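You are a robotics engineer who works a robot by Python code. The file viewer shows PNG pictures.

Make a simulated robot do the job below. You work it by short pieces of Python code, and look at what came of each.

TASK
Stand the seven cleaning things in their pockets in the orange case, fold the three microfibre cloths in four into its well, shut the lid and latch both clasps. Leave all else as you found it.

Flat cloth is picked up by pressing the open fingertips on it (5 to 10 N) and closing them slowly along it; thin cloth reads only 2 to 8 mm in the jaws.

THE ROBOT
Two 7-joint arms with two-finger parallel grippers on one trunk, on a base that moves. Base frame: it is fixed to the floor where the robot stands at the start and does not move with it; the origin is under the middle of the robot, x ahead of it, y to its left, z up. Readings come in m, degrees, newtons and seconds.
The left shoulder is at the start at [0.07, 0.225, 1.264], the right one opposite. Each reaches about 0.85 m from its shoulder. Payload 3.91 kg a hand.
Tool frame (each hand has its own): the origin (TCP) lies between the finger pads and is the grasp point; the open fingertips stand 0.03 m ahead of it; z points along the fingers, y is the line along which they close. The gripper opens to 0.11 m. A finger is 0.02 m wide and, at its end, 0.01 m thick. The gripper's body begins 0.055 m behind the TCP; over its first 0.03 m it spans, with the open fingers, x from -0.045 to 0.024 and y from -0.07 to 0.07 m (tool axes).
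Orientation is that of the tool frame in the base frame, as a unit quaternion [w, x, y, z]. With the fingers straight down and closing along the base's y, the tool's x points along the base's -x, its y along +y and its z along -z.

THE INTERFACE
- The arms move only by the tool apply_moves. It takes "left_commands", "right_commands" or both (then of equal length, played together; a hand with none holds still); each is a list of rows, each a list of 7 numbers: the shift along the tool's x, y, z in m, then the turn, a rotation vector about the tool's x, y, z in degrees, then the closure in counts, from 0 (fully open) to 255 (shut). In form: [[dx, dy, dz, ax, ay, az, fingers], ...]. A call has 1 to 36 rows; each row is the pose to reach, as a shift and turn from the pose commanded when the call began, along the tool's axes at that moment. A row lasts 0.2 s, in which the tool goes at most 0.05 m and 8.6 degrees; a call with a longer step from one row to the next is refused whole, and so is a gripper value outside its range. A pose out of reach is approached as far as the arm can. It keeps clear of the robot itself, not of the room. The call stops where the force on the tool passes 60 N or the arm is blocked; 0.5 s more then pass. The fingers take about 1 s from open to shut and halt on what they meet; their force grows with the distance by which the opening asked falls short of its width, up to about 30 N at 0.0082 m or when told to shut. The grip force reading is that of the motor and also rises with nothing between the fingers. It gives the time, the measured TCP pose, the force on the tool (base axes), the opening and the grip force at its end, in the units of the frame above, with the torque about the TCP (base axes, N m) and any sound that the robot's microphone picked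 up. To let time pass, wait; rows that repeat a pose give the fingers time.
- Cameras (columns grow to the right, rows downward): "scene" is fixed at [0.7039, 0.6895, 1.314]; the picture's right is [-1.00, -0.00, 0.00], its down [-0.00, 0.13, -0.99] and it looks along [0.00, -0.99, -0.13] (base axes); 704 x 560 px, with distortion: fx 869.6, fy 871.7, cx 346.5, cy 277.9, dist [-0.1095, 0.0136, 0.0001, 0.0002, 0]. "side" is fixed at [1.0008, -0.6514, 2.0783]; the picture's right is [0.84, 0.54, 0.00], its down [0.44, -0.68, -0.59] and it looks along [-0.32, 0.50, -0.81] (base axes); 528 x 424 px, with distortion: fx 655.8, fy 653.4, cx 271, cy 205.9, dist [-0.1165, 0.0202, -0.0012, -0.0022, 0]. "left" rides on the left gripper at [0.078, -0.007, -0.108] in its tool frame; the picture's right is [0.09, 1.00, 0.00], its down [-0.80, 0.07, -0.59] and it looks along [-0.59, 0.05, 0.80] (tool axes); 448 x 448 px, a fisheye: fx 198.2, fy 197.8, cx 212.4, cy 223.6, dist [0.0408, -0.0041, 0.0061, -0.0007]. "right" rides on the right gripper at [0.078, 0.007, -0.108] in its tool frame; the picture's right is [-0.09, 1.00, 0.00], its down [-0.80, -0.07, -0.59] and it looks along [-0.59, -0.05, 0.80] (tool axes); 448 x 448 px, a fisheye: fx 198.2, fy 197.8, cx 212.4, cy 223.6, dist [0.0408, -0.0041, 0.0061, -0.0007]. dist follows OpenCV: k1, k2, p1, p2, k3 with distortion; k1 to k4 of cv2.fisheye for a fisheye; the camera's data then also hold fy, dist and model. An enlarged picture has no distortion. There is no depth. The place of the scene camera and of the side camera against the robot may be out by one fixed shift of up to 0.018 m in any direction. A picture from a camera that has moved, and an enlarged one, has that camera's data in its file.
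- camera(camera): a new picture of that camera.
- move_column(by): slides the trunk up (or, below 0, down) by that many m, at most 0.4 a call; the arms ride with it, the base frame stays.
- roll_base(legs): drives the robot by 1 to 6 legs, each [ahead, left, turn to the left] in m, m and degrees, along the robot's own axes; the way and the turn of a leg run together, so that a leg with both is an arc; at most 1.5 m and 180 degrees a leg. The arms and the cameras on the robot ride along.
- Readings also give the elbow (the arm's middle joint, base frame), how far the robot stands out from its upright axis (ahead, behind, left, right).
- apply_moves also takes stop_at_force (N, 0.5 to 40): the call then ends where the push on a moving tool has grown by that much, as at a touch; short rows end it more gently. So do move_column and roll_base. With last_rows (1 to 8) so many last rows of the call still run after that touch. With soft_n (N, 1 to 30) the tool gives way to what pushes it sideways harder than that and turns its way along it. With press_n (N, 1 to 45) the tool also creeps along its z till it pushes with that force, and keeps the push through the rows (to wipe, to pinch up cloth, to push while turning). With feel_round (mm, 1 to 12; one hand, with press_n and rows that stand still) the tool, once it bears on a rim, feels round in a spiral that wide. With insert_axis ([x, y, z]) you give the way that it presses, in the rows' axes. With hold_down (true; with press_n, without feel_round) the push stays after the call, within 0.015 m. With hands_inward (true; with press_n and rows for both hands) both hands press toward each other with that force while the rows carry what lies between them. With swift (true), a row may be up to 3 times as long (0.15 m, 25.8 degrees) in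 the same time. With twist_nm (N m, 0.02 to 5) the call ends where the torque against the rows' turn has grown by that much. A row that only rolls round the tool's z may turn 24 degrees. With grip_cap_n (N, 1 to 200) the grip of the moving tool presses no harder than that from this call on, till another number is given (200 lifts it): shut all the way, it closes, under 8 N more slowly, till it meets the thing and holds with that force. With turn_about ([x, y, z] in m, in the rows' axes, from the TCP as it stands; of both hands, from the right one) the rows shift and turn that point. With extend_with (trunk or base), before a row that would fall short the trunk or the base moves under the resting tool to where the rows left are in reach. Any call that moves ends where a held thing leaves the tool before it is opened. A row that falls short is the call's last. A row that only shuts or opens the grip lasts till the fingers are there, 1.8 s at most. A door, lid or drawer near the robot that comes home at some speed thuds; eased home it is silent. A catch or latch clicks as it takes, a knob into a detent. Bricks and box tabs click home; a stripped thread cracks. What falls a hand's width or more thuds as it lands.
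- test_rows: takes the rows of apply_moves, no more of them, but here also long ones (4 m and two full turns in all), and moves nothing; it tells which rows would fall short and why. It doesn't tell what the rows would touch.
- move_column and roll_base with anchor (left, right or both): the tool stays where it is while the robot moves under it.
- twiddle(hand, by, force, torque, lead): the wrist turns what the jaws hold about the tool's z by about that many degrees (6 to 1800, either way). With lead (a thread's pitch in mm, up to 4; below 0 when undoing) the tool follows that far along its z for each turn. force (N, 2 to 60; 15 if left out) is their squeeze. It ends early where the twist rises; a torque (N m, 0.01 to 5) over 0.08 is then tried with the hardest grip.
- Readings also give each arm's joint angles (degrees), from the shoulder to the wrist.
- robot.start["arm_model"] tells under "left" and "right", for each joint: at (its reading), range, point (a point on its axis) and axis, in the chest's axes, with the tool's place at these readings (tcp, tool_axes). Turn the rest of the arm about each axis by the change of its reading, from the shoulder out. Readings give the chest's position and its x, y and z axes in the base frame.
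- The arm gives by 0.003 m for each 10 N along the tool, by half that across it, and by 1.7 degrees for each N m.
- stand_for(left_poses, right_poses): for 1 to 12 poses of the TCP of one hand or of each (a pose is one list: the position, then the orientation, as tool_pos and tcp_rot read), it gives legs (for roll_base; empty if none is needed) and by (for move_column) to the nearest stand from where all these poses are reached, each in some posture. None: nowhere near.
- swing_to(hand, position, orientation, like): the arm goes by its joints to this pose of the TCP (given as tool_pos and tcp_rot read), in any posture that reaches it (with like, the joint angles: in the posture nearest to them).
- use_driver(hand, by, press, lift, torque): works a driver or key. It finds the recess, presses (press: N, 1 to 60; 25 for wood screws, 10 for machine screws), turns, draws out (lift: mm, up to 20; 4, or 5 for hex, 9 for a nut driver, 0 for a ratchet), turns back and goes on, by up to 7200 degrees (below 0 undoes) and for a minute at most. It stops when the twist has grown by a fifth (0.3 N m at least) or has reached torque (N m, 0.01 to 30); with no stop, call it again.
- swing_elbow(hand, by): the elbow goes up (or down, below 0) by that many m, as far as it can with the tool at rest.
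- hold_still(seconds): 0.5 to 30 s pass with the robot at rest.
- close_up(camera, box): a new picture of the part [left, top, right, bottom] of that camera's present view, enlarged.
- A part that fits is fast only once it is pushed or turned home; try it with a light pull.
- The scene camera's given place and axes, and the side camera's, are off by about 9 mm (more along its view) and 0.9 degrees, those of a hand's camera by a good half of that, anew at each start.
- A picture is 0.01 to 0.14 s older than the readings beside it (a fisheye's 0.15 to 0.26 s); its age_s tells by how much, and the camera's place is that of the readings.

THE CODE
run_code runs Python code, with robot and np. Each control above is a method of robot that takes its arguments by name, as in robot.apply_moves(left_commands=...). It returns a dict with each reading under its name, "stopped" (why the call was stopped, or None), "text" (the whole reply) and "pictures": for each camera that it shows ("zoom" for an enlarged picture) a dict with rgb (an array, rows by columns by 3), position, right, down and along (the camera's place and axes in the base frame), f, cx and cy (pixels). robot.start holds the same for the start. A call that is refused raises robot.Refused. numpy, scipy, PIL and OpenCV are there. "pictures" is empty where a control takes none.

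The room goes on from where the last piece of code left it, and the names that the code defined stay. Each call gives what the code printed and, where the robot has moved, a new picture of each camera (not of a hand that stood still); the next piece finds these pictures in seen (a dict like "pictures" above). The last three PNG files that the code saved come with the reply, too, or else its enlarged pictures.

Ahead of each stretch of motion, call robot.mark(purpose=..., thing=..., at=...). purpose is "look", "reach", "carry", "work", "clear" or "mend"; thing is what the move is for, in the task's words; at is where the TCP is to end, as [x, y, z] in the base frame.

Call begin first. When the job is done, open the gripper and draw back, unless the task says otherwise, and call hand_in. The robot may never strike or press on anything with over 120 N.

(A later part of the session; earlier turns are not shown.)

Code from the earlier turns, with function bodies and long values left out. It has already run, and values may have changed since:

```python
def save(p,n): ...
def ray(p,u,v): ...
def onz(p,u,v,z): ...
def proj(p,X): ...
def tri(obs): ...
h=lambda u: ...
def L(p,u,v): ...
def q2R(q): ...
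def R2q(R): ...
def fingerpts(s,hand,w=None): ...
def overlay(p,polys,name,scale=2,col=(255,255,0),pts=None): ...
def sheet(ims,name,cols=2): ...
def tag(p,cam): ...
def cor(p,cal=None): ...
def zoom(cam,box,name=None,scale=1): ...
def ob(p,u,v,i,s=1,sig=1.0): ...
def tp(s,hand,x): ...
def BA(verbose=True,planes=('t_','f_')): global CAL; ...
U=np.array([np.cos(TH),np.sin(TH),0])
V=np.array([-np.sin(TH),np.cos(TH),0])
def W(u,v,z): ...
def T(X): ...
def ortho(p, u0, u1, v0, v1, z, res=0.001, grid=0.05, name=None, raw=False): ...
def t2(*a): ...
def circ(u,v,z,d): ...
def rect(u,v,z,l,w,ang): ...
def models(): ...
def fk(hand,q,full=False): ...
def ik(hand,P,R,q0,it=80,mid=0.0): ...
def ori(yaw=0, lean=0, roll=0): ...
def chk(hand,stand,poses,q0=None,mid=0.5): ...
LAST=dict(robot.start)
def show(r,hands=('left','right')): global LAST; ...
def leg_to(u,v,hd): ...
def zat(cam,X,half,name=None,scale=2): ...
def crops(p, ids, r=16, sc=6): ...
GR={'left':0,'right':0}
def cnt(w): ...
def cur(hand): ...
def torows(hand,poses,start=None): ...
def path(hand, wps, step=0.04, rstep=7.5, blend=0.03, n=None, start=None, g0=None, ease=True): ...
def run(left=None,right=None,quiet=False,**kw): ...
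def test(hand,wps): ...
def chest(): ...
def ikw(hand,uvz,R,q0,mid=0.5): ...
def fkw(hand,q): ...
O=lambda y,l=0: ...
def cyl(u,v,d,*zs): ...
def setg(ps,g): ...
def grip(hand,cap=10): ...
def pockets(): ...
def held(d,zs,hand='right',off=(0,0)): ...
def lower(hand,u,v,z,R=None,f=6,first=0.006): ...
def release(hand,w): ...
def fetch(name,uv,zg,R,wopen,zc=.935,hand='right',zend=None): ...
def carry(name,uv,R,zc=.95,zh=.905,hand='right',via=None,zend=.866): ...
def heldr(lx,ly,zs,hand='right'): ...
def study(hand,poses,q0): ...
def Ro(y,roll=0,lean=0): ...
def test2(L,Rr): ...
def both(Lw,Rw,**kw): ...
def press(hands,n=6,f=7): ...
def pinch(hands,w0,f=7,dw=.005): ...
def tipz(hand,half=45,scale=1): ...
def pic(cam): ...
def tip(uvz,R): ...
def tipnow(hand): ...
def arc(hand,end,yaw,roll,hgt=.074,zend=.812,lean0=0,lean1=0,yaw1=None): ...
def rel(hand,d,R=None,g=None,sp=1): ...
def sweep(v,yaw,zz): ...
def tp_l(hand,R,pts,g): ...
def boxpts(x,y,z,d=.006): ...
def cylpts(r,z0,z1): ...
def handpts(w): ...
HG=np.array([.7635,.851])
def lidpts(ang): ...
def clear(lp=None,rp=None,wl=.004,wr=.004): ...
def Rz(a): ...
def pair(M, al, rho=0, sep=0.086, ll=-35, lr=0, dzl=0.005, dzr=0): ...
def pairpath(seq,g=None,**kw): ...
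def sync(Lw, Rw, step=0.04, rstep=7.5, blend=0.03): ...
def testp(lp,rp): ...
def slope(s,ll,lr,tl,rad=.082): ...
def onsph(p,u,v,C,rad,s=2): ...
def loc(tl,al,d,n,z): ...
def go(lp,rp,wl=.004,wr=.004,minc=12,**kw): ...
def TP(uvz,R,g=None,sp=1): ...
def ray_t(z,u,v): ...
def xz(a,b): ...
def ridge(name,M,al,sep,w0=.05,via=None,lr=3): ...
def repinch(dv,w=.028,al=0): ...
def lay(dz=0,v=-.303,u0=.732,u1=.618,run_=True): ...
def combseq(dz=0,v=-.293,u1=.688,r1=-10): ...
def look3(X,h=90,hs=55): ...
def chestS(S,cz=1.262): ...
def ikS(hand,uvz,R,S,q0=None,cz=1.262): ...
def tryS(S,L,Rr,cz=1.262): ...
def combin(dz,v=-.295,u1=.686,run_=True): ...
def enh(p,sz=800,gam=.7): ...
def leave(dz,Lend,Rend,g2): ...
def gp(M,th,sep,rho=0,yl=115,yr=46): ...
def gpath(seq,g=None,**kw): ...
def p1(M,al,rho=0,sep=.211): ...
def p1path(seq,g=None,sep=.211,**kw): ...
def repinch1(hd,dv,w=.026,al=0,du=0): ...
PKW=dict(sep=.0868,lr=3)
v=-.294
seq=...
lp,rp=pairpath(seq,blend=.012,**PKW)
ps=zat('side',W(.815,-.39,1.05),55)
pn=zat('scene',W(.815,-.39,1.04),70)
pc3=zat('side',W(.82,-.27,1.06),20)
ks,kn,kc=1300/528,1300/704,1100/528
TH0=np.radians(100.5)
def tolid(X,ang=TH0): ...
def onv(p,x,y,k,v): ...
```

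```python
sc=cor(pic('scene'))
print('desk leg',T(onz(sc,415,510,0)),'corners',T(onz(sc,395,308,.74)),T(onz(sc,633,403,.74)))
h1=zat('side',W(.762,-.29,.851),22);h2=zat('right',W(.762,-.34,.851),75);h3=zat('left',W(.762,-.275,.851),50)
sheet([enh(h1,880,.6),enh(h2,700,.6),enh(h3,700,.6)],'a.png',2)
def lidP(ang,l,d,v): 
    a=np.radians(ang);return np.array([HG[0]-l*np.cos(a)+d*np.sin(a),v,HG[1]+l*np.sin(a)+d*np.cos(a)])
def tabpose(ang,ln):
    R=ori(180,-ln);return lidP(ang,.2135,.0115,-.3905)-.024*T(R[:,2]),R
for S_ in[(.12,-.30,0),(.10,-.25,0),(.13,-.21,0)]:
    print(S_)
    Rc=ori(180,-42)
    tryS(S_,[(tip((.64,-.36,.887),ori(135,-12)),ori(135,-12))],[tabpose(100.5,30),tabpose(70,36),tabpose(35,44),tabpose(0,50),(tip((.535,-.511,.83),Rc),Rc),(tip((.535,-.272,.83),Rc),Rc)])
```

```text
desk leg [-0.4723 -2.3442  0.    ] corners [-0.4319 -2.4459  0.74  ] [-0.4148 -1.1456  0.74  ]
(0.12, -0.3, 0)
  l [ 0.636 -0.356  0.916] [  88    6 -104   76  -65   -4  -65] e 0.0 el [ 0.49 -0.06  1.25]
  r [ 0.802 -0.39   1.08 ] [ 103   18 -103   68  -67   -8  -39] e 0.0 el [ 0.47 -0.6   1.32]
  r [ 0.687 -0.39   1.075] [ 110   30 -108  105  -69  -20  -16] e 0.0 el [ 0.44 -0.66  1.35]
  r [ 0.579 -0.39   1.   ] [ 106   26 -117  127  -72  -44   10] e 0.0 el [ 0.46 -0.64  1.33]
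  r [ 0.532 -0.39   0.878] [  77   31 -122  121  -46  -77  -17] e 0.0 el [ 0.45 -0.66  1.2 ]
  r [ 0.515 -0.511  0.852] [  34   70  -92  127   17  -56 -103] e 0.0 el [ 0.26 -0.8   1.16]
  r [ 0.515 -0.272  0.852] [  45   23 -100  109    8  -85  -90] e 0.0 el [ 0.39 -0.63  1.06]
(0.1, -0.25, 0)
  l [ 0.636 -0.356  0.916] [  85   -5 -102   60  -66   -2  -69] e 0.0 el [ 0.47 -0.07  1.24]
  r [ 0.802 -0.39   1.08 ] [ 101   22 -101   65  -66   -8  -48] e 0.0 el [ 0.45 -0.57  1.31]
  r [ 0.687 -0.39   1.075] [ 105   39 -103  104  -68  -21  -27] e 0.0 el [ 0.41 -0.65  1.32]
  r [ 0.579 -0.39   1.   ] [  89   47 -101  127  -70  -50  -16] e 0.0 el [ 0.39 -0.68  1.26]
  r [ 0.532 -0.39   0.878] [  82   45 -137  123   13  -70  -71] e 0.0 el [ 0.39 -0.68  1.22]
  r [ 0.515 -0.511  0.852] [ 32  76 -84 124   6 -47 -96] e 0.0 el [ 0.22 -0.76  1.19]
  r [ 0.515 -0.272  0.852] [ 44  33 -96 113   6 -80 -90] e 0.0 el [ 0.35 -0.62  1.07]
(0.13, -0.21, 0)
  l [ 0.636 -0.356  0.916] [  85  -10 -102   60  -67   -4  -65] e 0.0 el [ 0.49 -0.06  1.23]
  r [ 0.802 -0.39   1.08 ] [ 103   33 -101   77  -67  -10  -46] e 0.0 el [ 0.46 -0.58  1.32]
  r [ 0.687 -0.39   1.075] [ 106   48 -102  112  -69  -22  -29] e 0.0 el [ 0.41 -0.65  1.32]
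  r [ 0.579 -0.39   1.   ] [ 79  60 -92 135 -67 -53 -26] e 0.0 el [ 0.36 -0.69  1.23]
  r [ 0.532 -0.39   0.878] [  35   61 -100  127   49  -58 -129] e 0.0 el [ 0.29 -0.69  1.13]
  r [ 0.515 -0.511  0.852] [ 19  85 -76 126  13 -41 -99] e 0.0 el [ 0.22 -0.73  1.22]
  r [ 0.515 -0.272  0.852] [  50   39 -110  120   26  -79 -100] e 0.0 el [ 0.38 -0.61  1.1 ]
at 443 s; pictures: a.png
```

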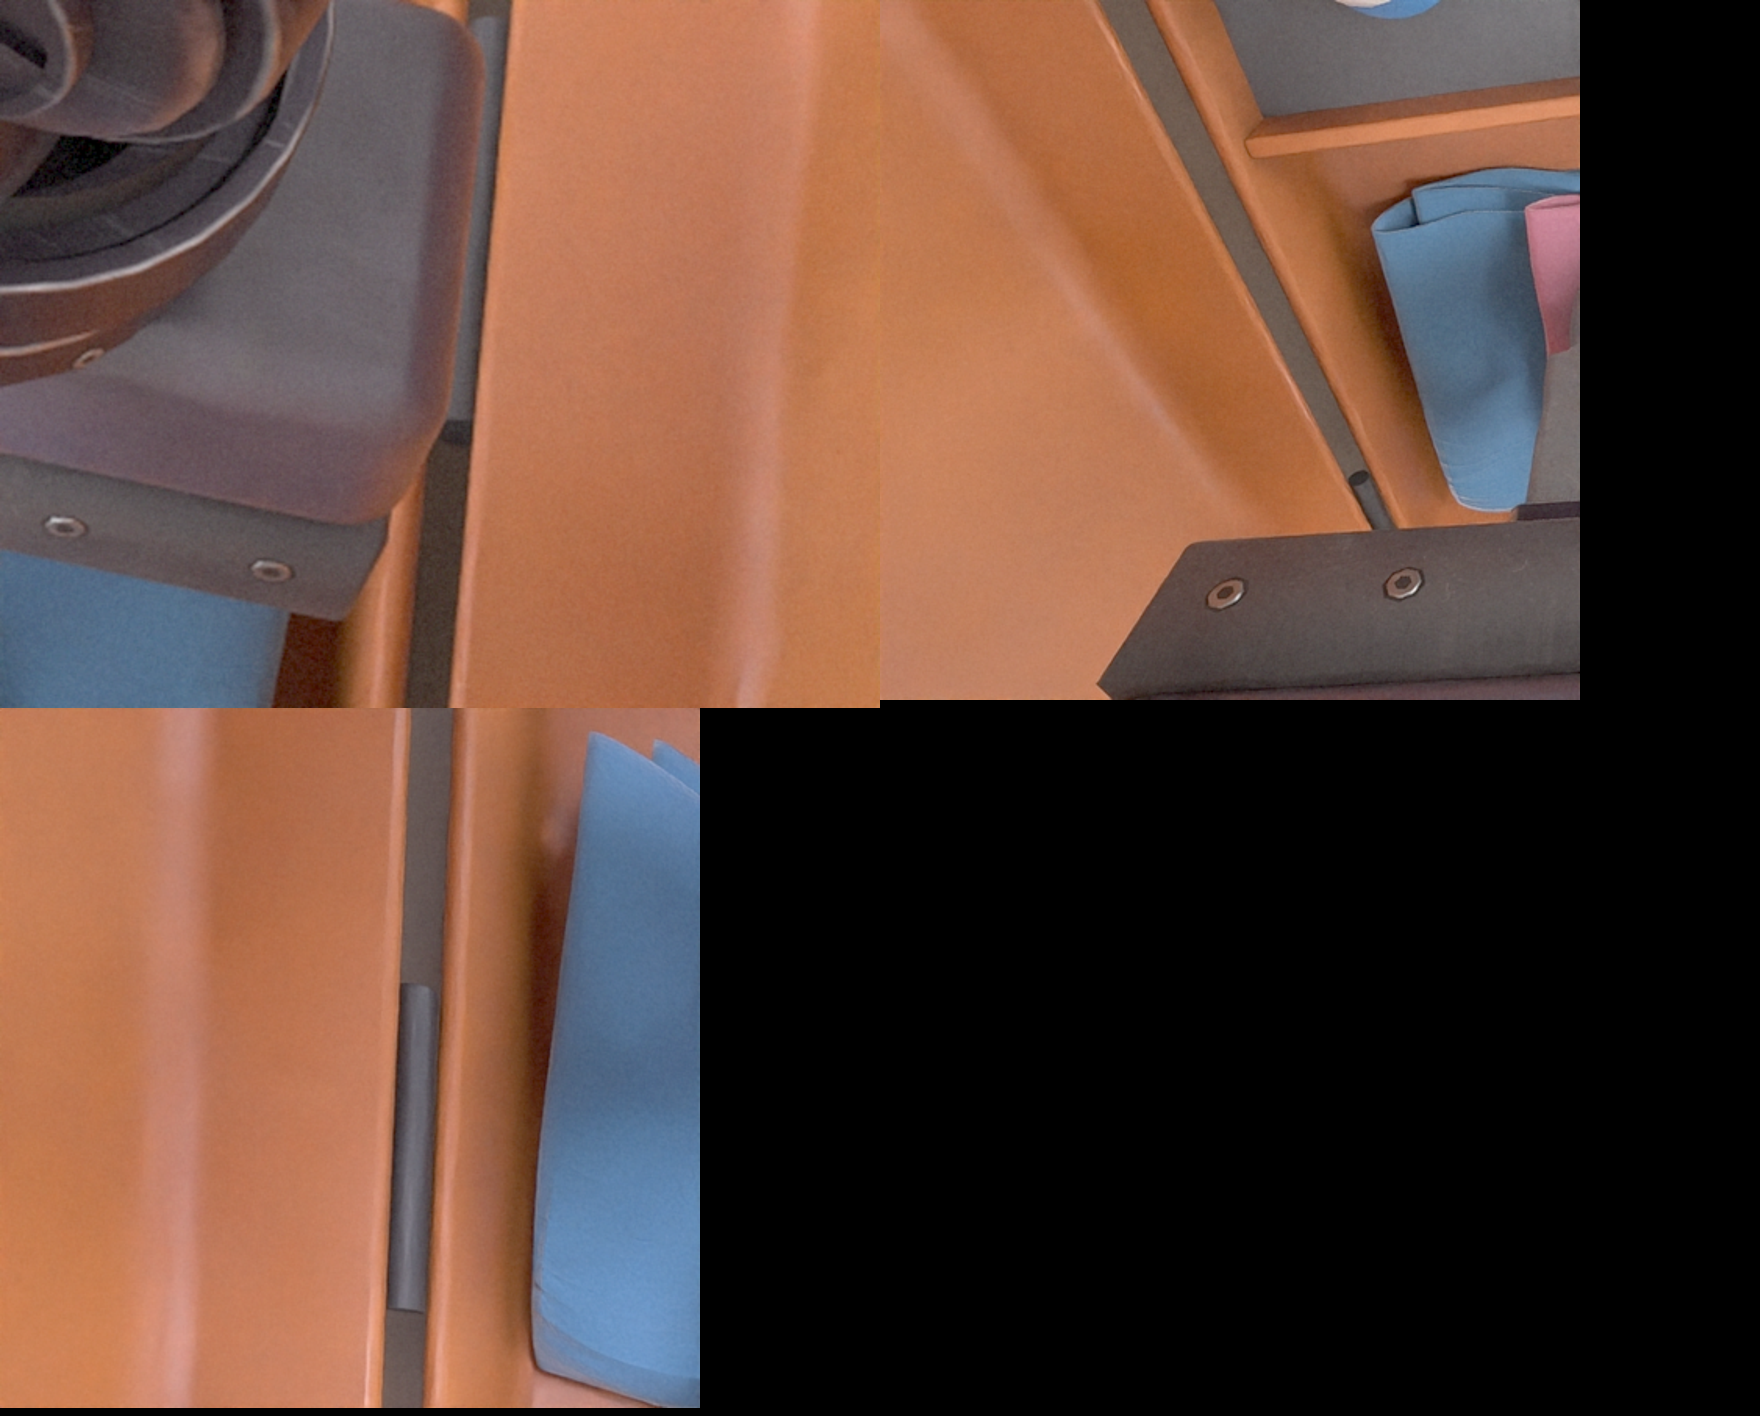

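```python
k1,k2=880/528,700/448
print('hinge r+s',t2((h1,455,433,k1),(h2,478,478,k2)))
print('hinge r+l',t2((h3,414,281,k2),(h2,478,478,k2)))
print('hinge s+l',t2((h3,414,281,k2),(h1,455,433,k1)))
for nm,x,y in[('back rim outer',413,560),('lid inner edge',465,560)]:
    print(nm,T(onz(cor(h1),x/k1,y/k1,.851)))
a=zat('left',W(.555,-.275,.848),40);b=zat('right',W(.555,-.275,.848),40)
sheet([enh(a,800,.7),enh(b,800,.7)],'a.png')
sheet([ortho(pic(c_),.53,.59,-.32,-.23,.851,res=.00015,grid=.005) for c_ in('left','right')],'b.png')
```

```text
hinge r+s (array([ 0.7648, -0.2977,  0.848 ]), 0.0)
hinge r+l (array([ 0.7654, -0.2968,  0.8471]), 0.2)
hinge s+l (array([ 0.7653, -0.297 ,  0.847 ]), 0.5)
back rim outer [ 0.7616 -0.3153  0.851 ]
lid inner edge [ 0.767  -0.3143  0.851 ]
at 443 s; pictures: a.png, b.png
```

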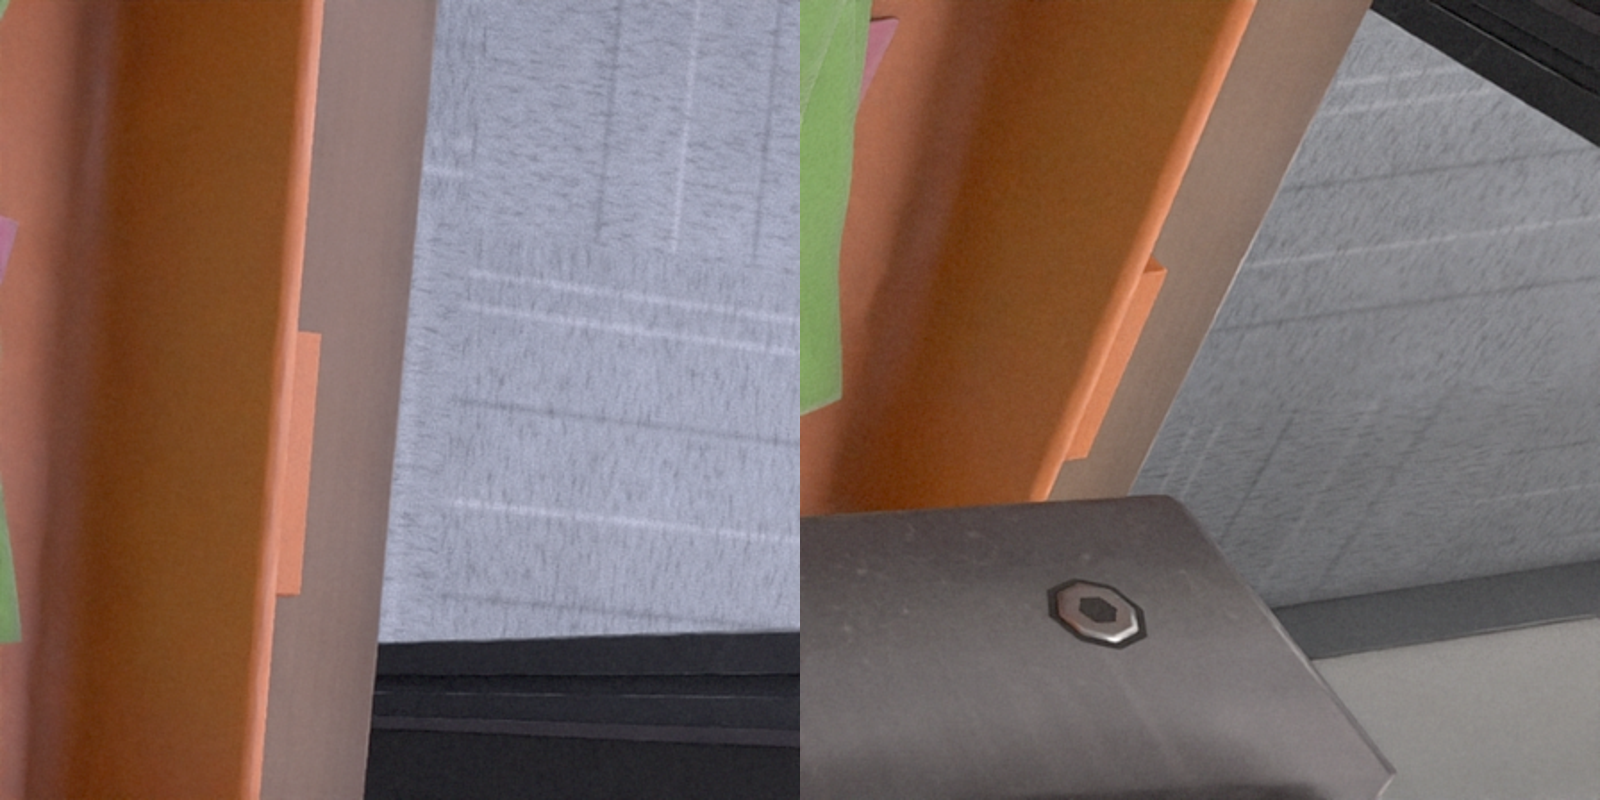

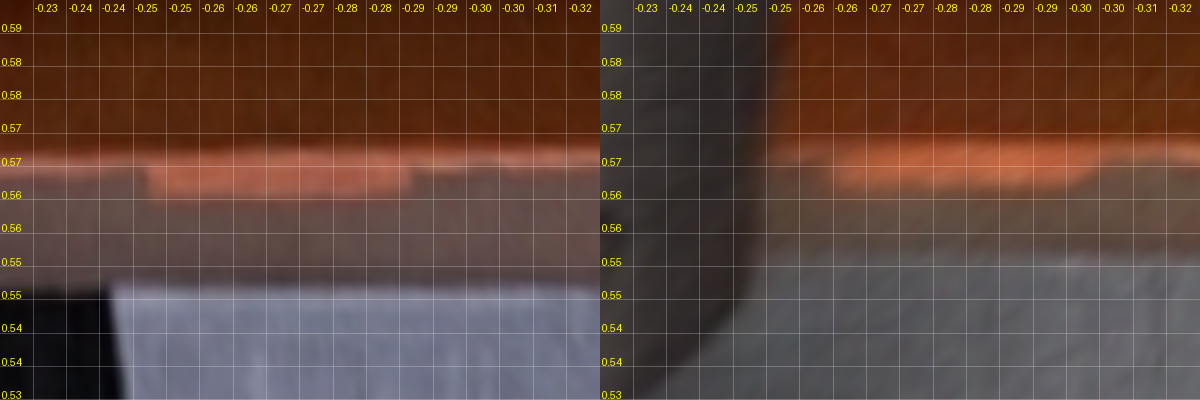

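```python
robot.mark(purpose='clear',thing='green microfibre cloth',at=W(.66,-.335,1.0).tolist())
g=cnt(.026)
r=robot.apply_moves(left_commands=[[0,0,0,0,0,0,g]],right_commands=[[0,0,0,0,0,0,g]]);GR['left']=GR['right']=g;show(r,[])
a1,b1=pair((.692,-.294,.877),-90,3,**PKW);a2,b2=pair((.683,-.29,.915),-90,3,**PKW)
Lw=[(a1[0],a1[1],g,.5),(a2[0]+[0,.025,0],a2[1],g),((.65,-.05,.98),ori(105,-15),g)]
Rw=[(b1[0],b1[1],g,.5),(b2[0],b2[1],g),((.665,-.335,1.0),ori(135,-10,8),cnt(.07))]
lp,rp=sync(Lw,Rw,blend=.02);go(lp,rp,.026,.05,minc=11)
p=zat('side',W(.66,-.29,.83),55,'a.png',2)
pr=zat('right',W(.66,-.29,.83),90);pl=zat('left',W(.66,-.29,.83),70);sheet([enh(pl,800,.85),enh(pr,800,.85)],'b.png')
```

```text
{'clock': 443.6, "left joints allow a turn about the tool's z of": [80.0, -310.0], "right joints allow a turn about the tool's z of": [110.0, -250.0]} chest z 1.2634
rows 10 clear [19 32 28]
l uvz [ 0.6495 -0.0496  0.9803] z-ax [ 0.064 -0.245 -0.967] y-ang -164.7 F [-1.4 -2.4 -2. ] w 0.0265 g 0.1 q [ 114   53 -124  126  -55    5  -95] el [0.5  0.25 1.33]
r uvz [ 0.6654 -0.3343  0.9994] z-ax [ 0.216 -0.029 -0.976] y-ang -133.6 F [ 1.2  0.4 -0.4] w 0.0704 g 0.1 q [ 115   36 -118  126  -70   -4   41] el [ 0.56 -0.59  1.36]
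{'clock': 446.1, "left joints allow a turn about the tool's z of": [80.0, -270.0], "right joints allow a turn about the tool's z of": [130.0, -220.0]} chest z 1.2635
at 446 s; pictures: scene, right, left, side, a.png, b.png
```

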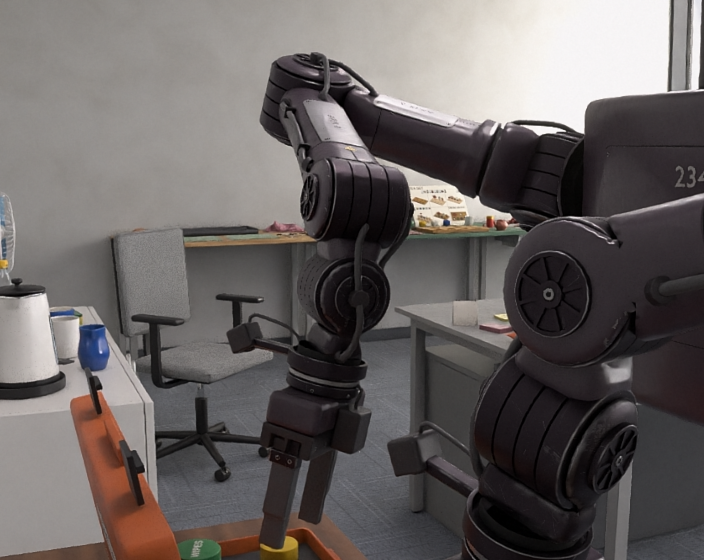

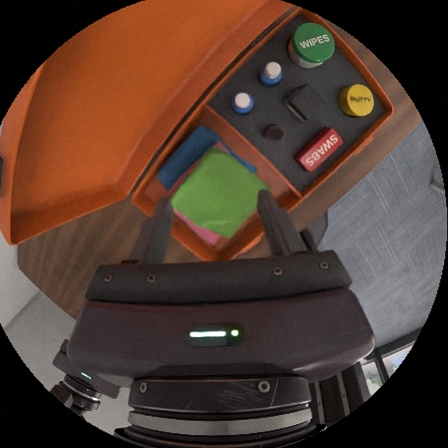

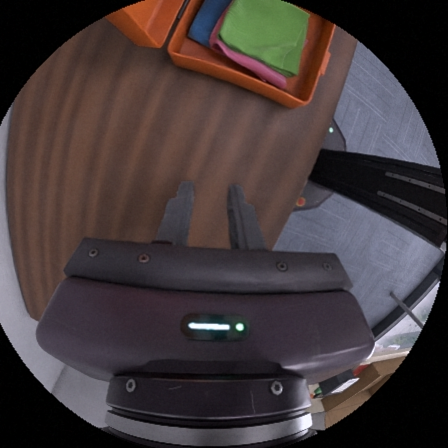

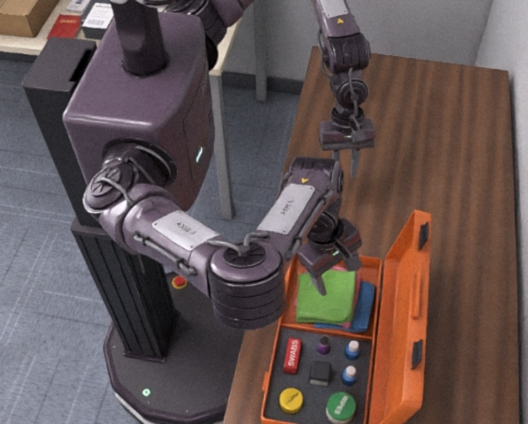

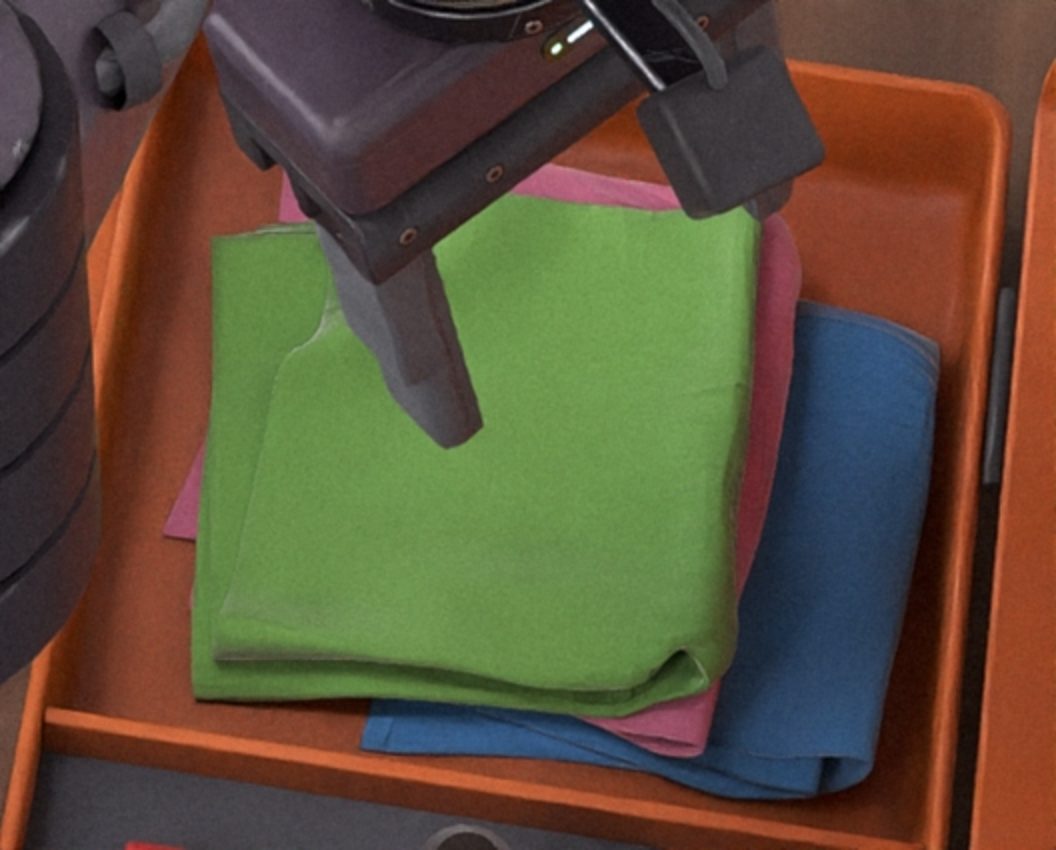

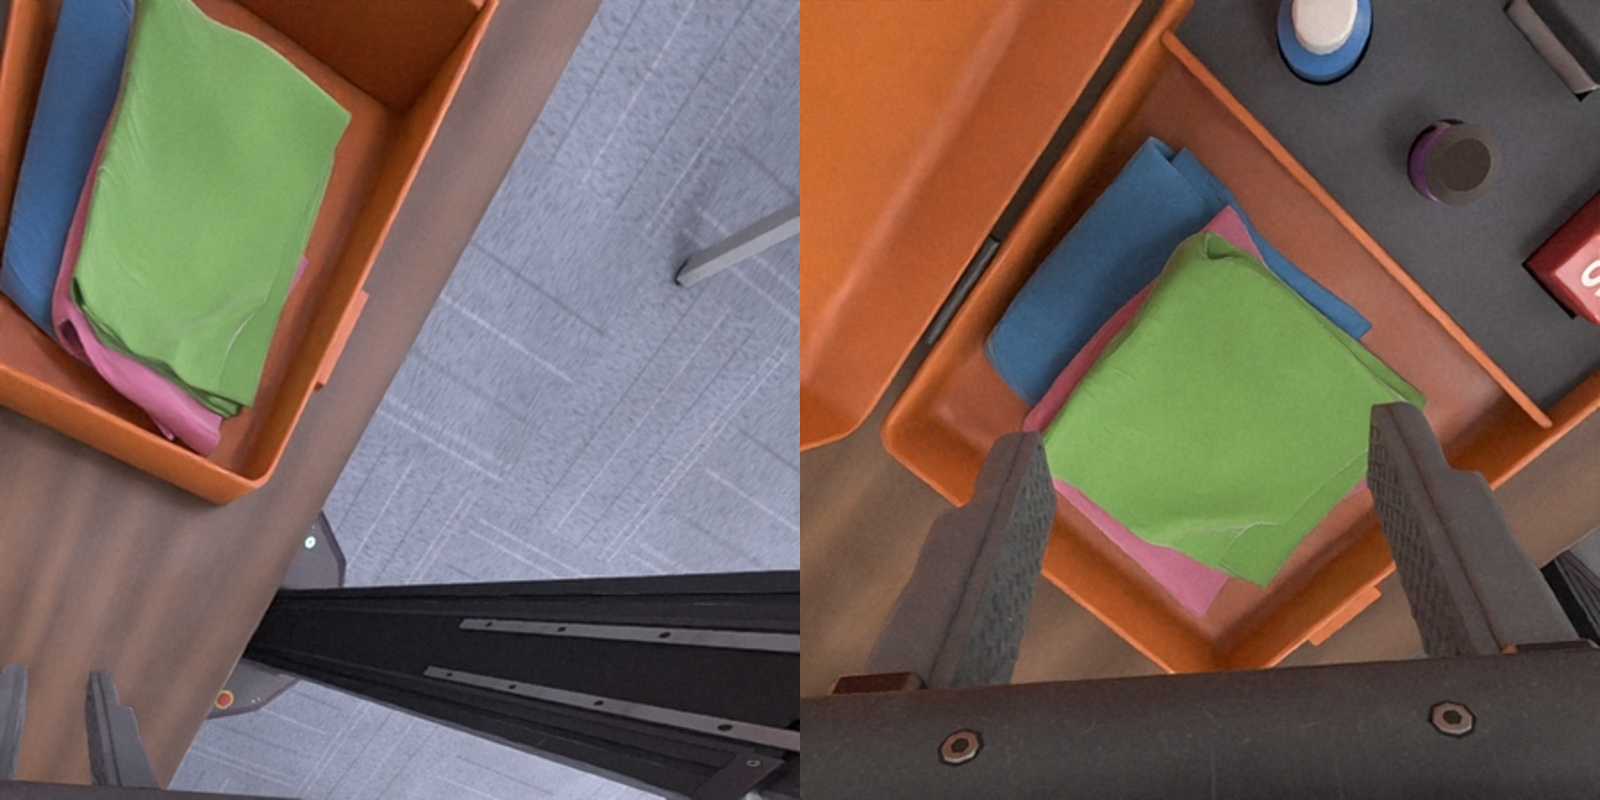

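```python
k=800/448
print('green fold right',t2((p,683,652,2),(pr,408,235,k)))
print('green fold left',t2((p,757,218,2),(pl,72,278,k)), t2((pr,243,440,k),(pl,72,278,k)))
print('green corner',t2((p,213,238,2),(pl,250,403,k),(pr,468,586,k)))
enh(zat('side',W(.66,-.49,.84),60),1100,.85).save('a.png')
enh(zat('right',W(.66,-.48,.84),90),900,.85).save('b.png')
enh(zat('left',W(.67,-.23,.83),36),1000,.75).save('c.png')
```

```text
green fold right (array([ 0.7046, -0.3539,  0.8564]), 2.8)
green fold left (array([ 0.7066, -0.2386,  0.8493]), 1.2) (array([ 0.7079, -0.2439,  0.8402]), 1.4)
green corner (array([ 0.5821, -0.2475,  0.8142]), 1.5)
at 446 s; pictures: a.png, b.png, c.png
```

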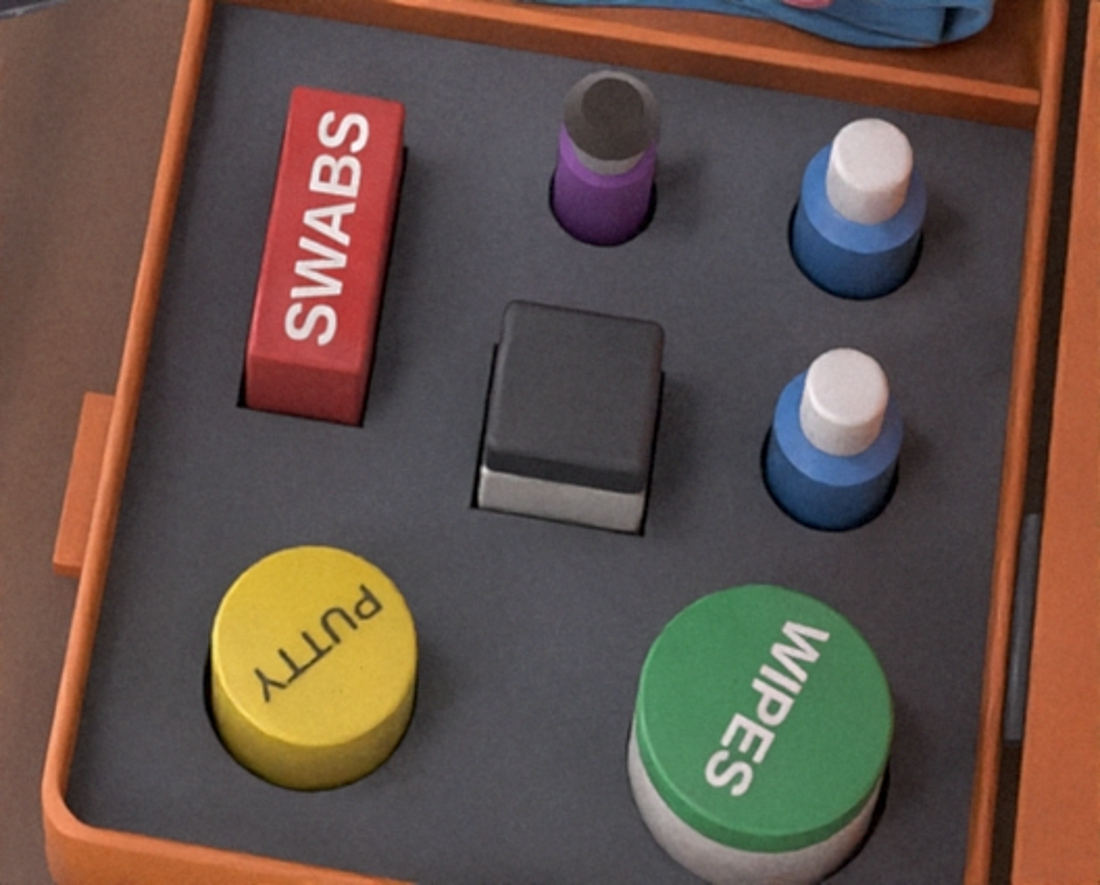

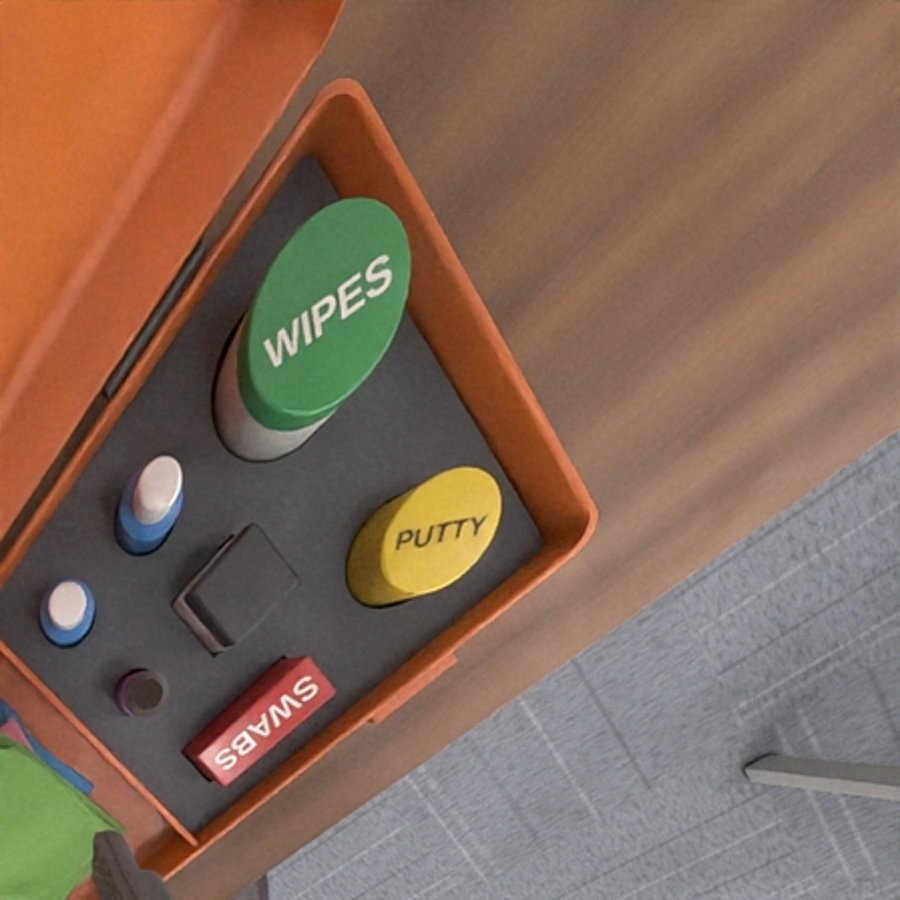

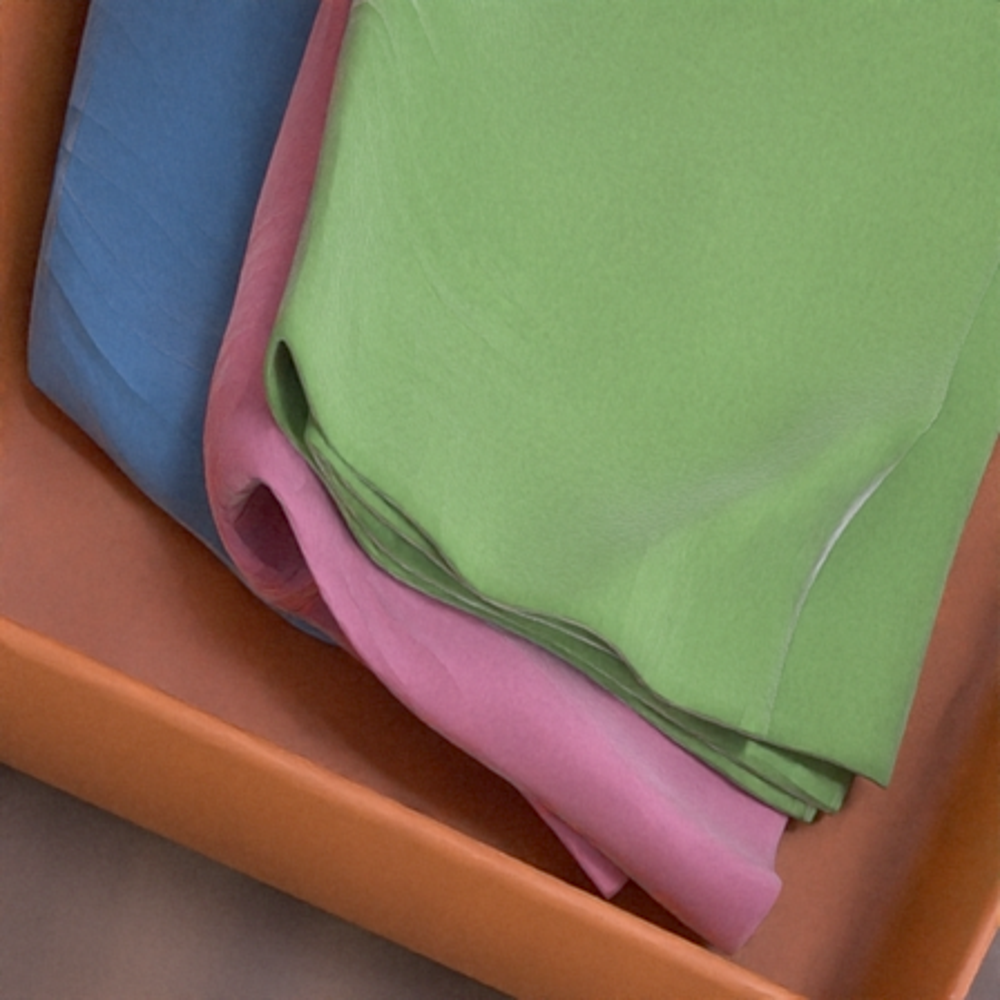

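```python
R=ori(180,-14);g=cnt(.085)
robot.mark(purpose='work',thing='microfibre cloths in the well',at=W(*tip((.701,-.297,.826),R)).tolist())
rp=path('right',[TP((.692,-.297,.89),R,g),TP((.698,-.297,.858),R,None,.6)],blend=.02)
go(None,rp,.085,.085,minc=10)
rp=[(W(*tip((.698+.004*s,-.297,.858-.033*s),R)),R,g) for s in np.linspace(1/7,1,7)]
print(clear(None,rp,.085,.085).min());run(None,rp,stop_at_force=7)
zat('side',W(.66,-.29,.83),55,'b.png',2)
robot.mark(purpose='clear',thing='microfibre cloths in the well',at=W(.68,-.31,.99).tolist())
rp=path('right',[TP((.698,-.297,.88),R,None,.7),((.68,-.31,.99),ori(180,-24),0)],blend=.02)
go(None,rp,.085,.10,minc=10)
p=zat('side',W(.66,-.29,.83),55,'a.png',2)
pr=zat('right',W(.66,-.29,.83),90);pl=zat('left',W(.66,-.29,.83),70);sheet([enh(pl,800,.85),enh(pr,800,.85)],'c.png')
```

```text
rows 8 clear [34]
r uvz [ 0.691  -0.2969  0.8883] z-ax [ 0.249  0.003 -0.969] y-ang -89.8 F [-0.  -0.6 -0.7] w 0.0844 g 0.0 q [ 102   24 -128  112  -54  -16   -6] el [ 0.6  -0.53  1.31]
{'clock': 448.7, "right joints allow a turn about the tool's z of": [190.0, -170.0]} chest z 1.2637
30
r uvz [ 0.6951 -0.297   0.8543] z-ax [ 0.24  -0.002 -0.971] y-ang -90.1 F [0.9 0.3 0.8] w 0.0844 g 0.1 q [  96   24 -127  107  -53  -18  -10] el [ 0.61 -0.53  1.28]
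{'clock': 450.6, "right joints allow a turn about the tool's z of": [200.0, -170.0]} chest z 1.2636
rows 5 clear [27]
r uvz [ 0.6795 -0.3107  0.9895] z-ax [ 0.405  0.003 -0.914] y-ang -90.0 F [ 1.3  0.5 -1.3] w 0.1099 g 0.2 q [ 113   32 -120  128  -66  -19    3] el [ 0.57 -0.57  1.36]
{'clock': 452.6, "right joints allow a turn about the tool's z of": [170.0, -180.0]} chest z 1.2629
at 453 s; pictures: scene, right, side, b.png, a.png, c.png
```

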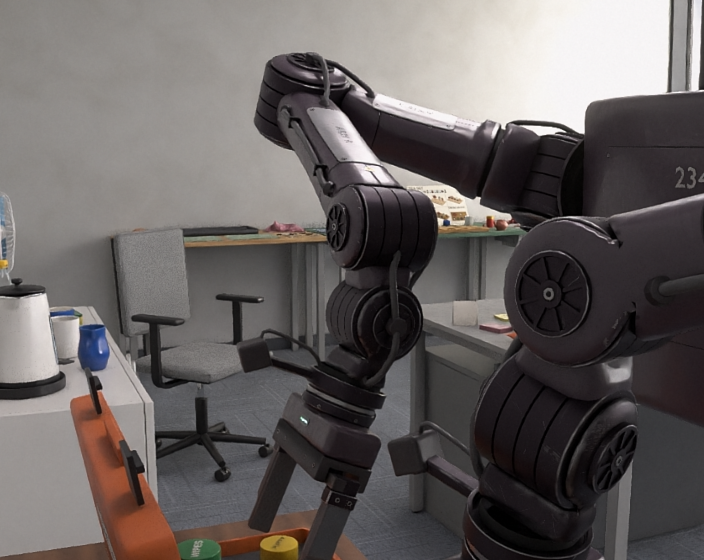

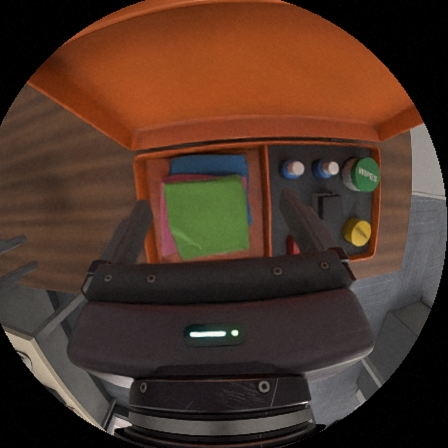

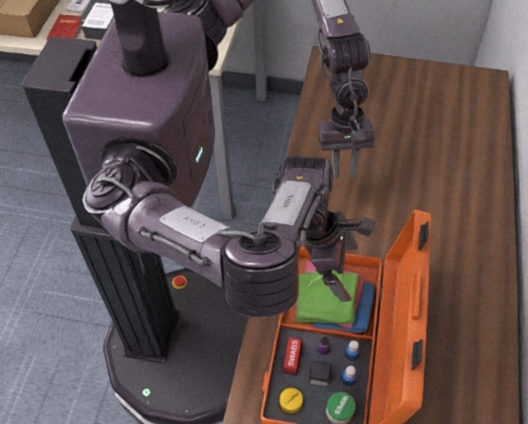

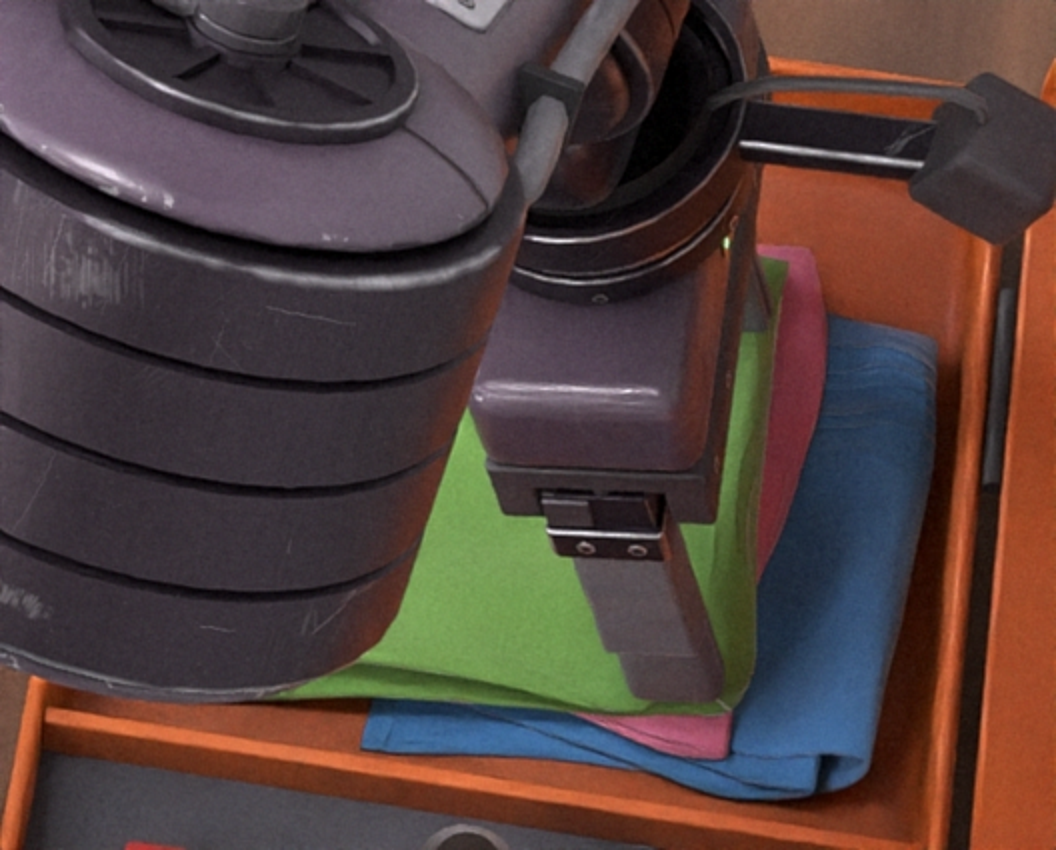

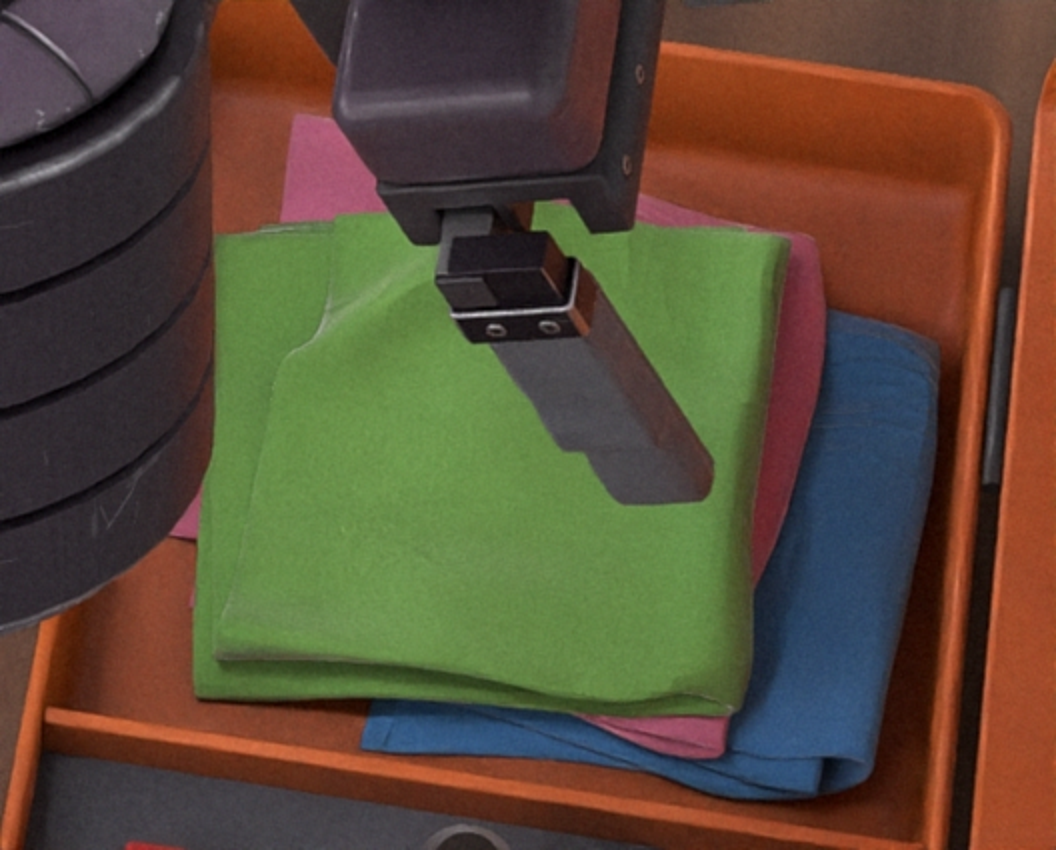

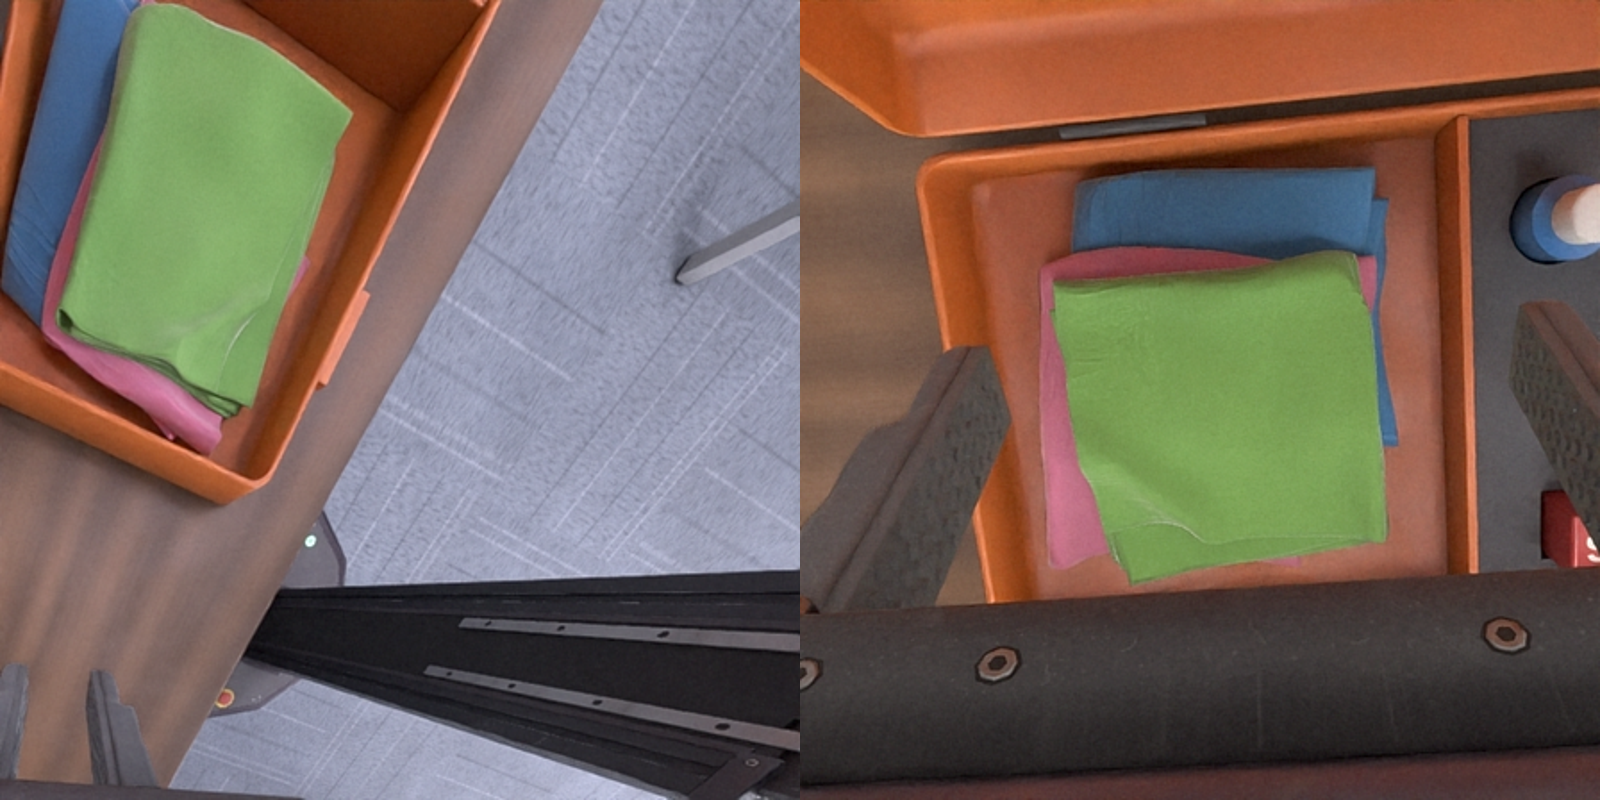

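```python
robot.mark(purpose='reach',thing='lid of the orange case',at=W(.80,-.3905,1.08).tolist())
leg=leg_to(.115,-.27,0);print(leg)
r=robot.roll_base(legs=[leg],anchor='right');show(r)
x,y,hd=LAST['robot x, y, heading'];S=(*T([x,y,0])[:2],hd-22);print(S)
HN=np.array([.7658,.8475]);RP=.2167
def tabpose(a,ln,dr=0):
    R=ori(180.5,-ln);A=np.radians(a);u=HN[0]-(RP+dr)*np.cos(A)
    return np.array([u,-.3905+(u-.8145)*.0087,HN[1]+(RP+dr)*np.sin(A)])-.024*T(R[:,2]),R
def lnof(a): return 30+(103-a)/99.5*21
print(tabpose(103,30))
test('right',[tabpose(103,30,.05)]+[tabpose(a,lnof(a)) for a in np.linspace(103,3.5,12)])
```

```text
[-0.1332971030558927, -0.062436448745521664, -0.5000000000000007]
l uvz [ 0.5185 -0.1144  0.9806] z-ax [ 0.065 -0.247 -0.967] y-ang -165.1 F [-1.2 -0.8 -2. ] w 0.0265 g 0.1 q [ 114   53 -124  126  -56    5  -95] el [0.37 0.19 1.33]
r uvz [ 0.6805 -0.3079  0.9895] z-ax [ 0.401  0.002 -0.916] y-ang -89.8 F [ 1.7 -0.7 -0.3] w 0.1099 g 0.0 q [ 107   16 -117   94  -61   -8  -13] el [ 0.47 -0.56  1.34]
{'clock': 456.1} chest z 1.2631
(np.float64(0.11839937985440949), np.float64(-0.26807324903856267), -0.10000000000000142)
(array([ 0.8025, -0.3906,  1.0794]), array([[ 0.8001,  0.3827,  0.4619],
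       [ 0.3314, -0.9239,  0.1913],
       [ 0.5   ,  0.    , -0.866 ]]))
every row is in reach
at 456 s; pictures: scene, left, side
```

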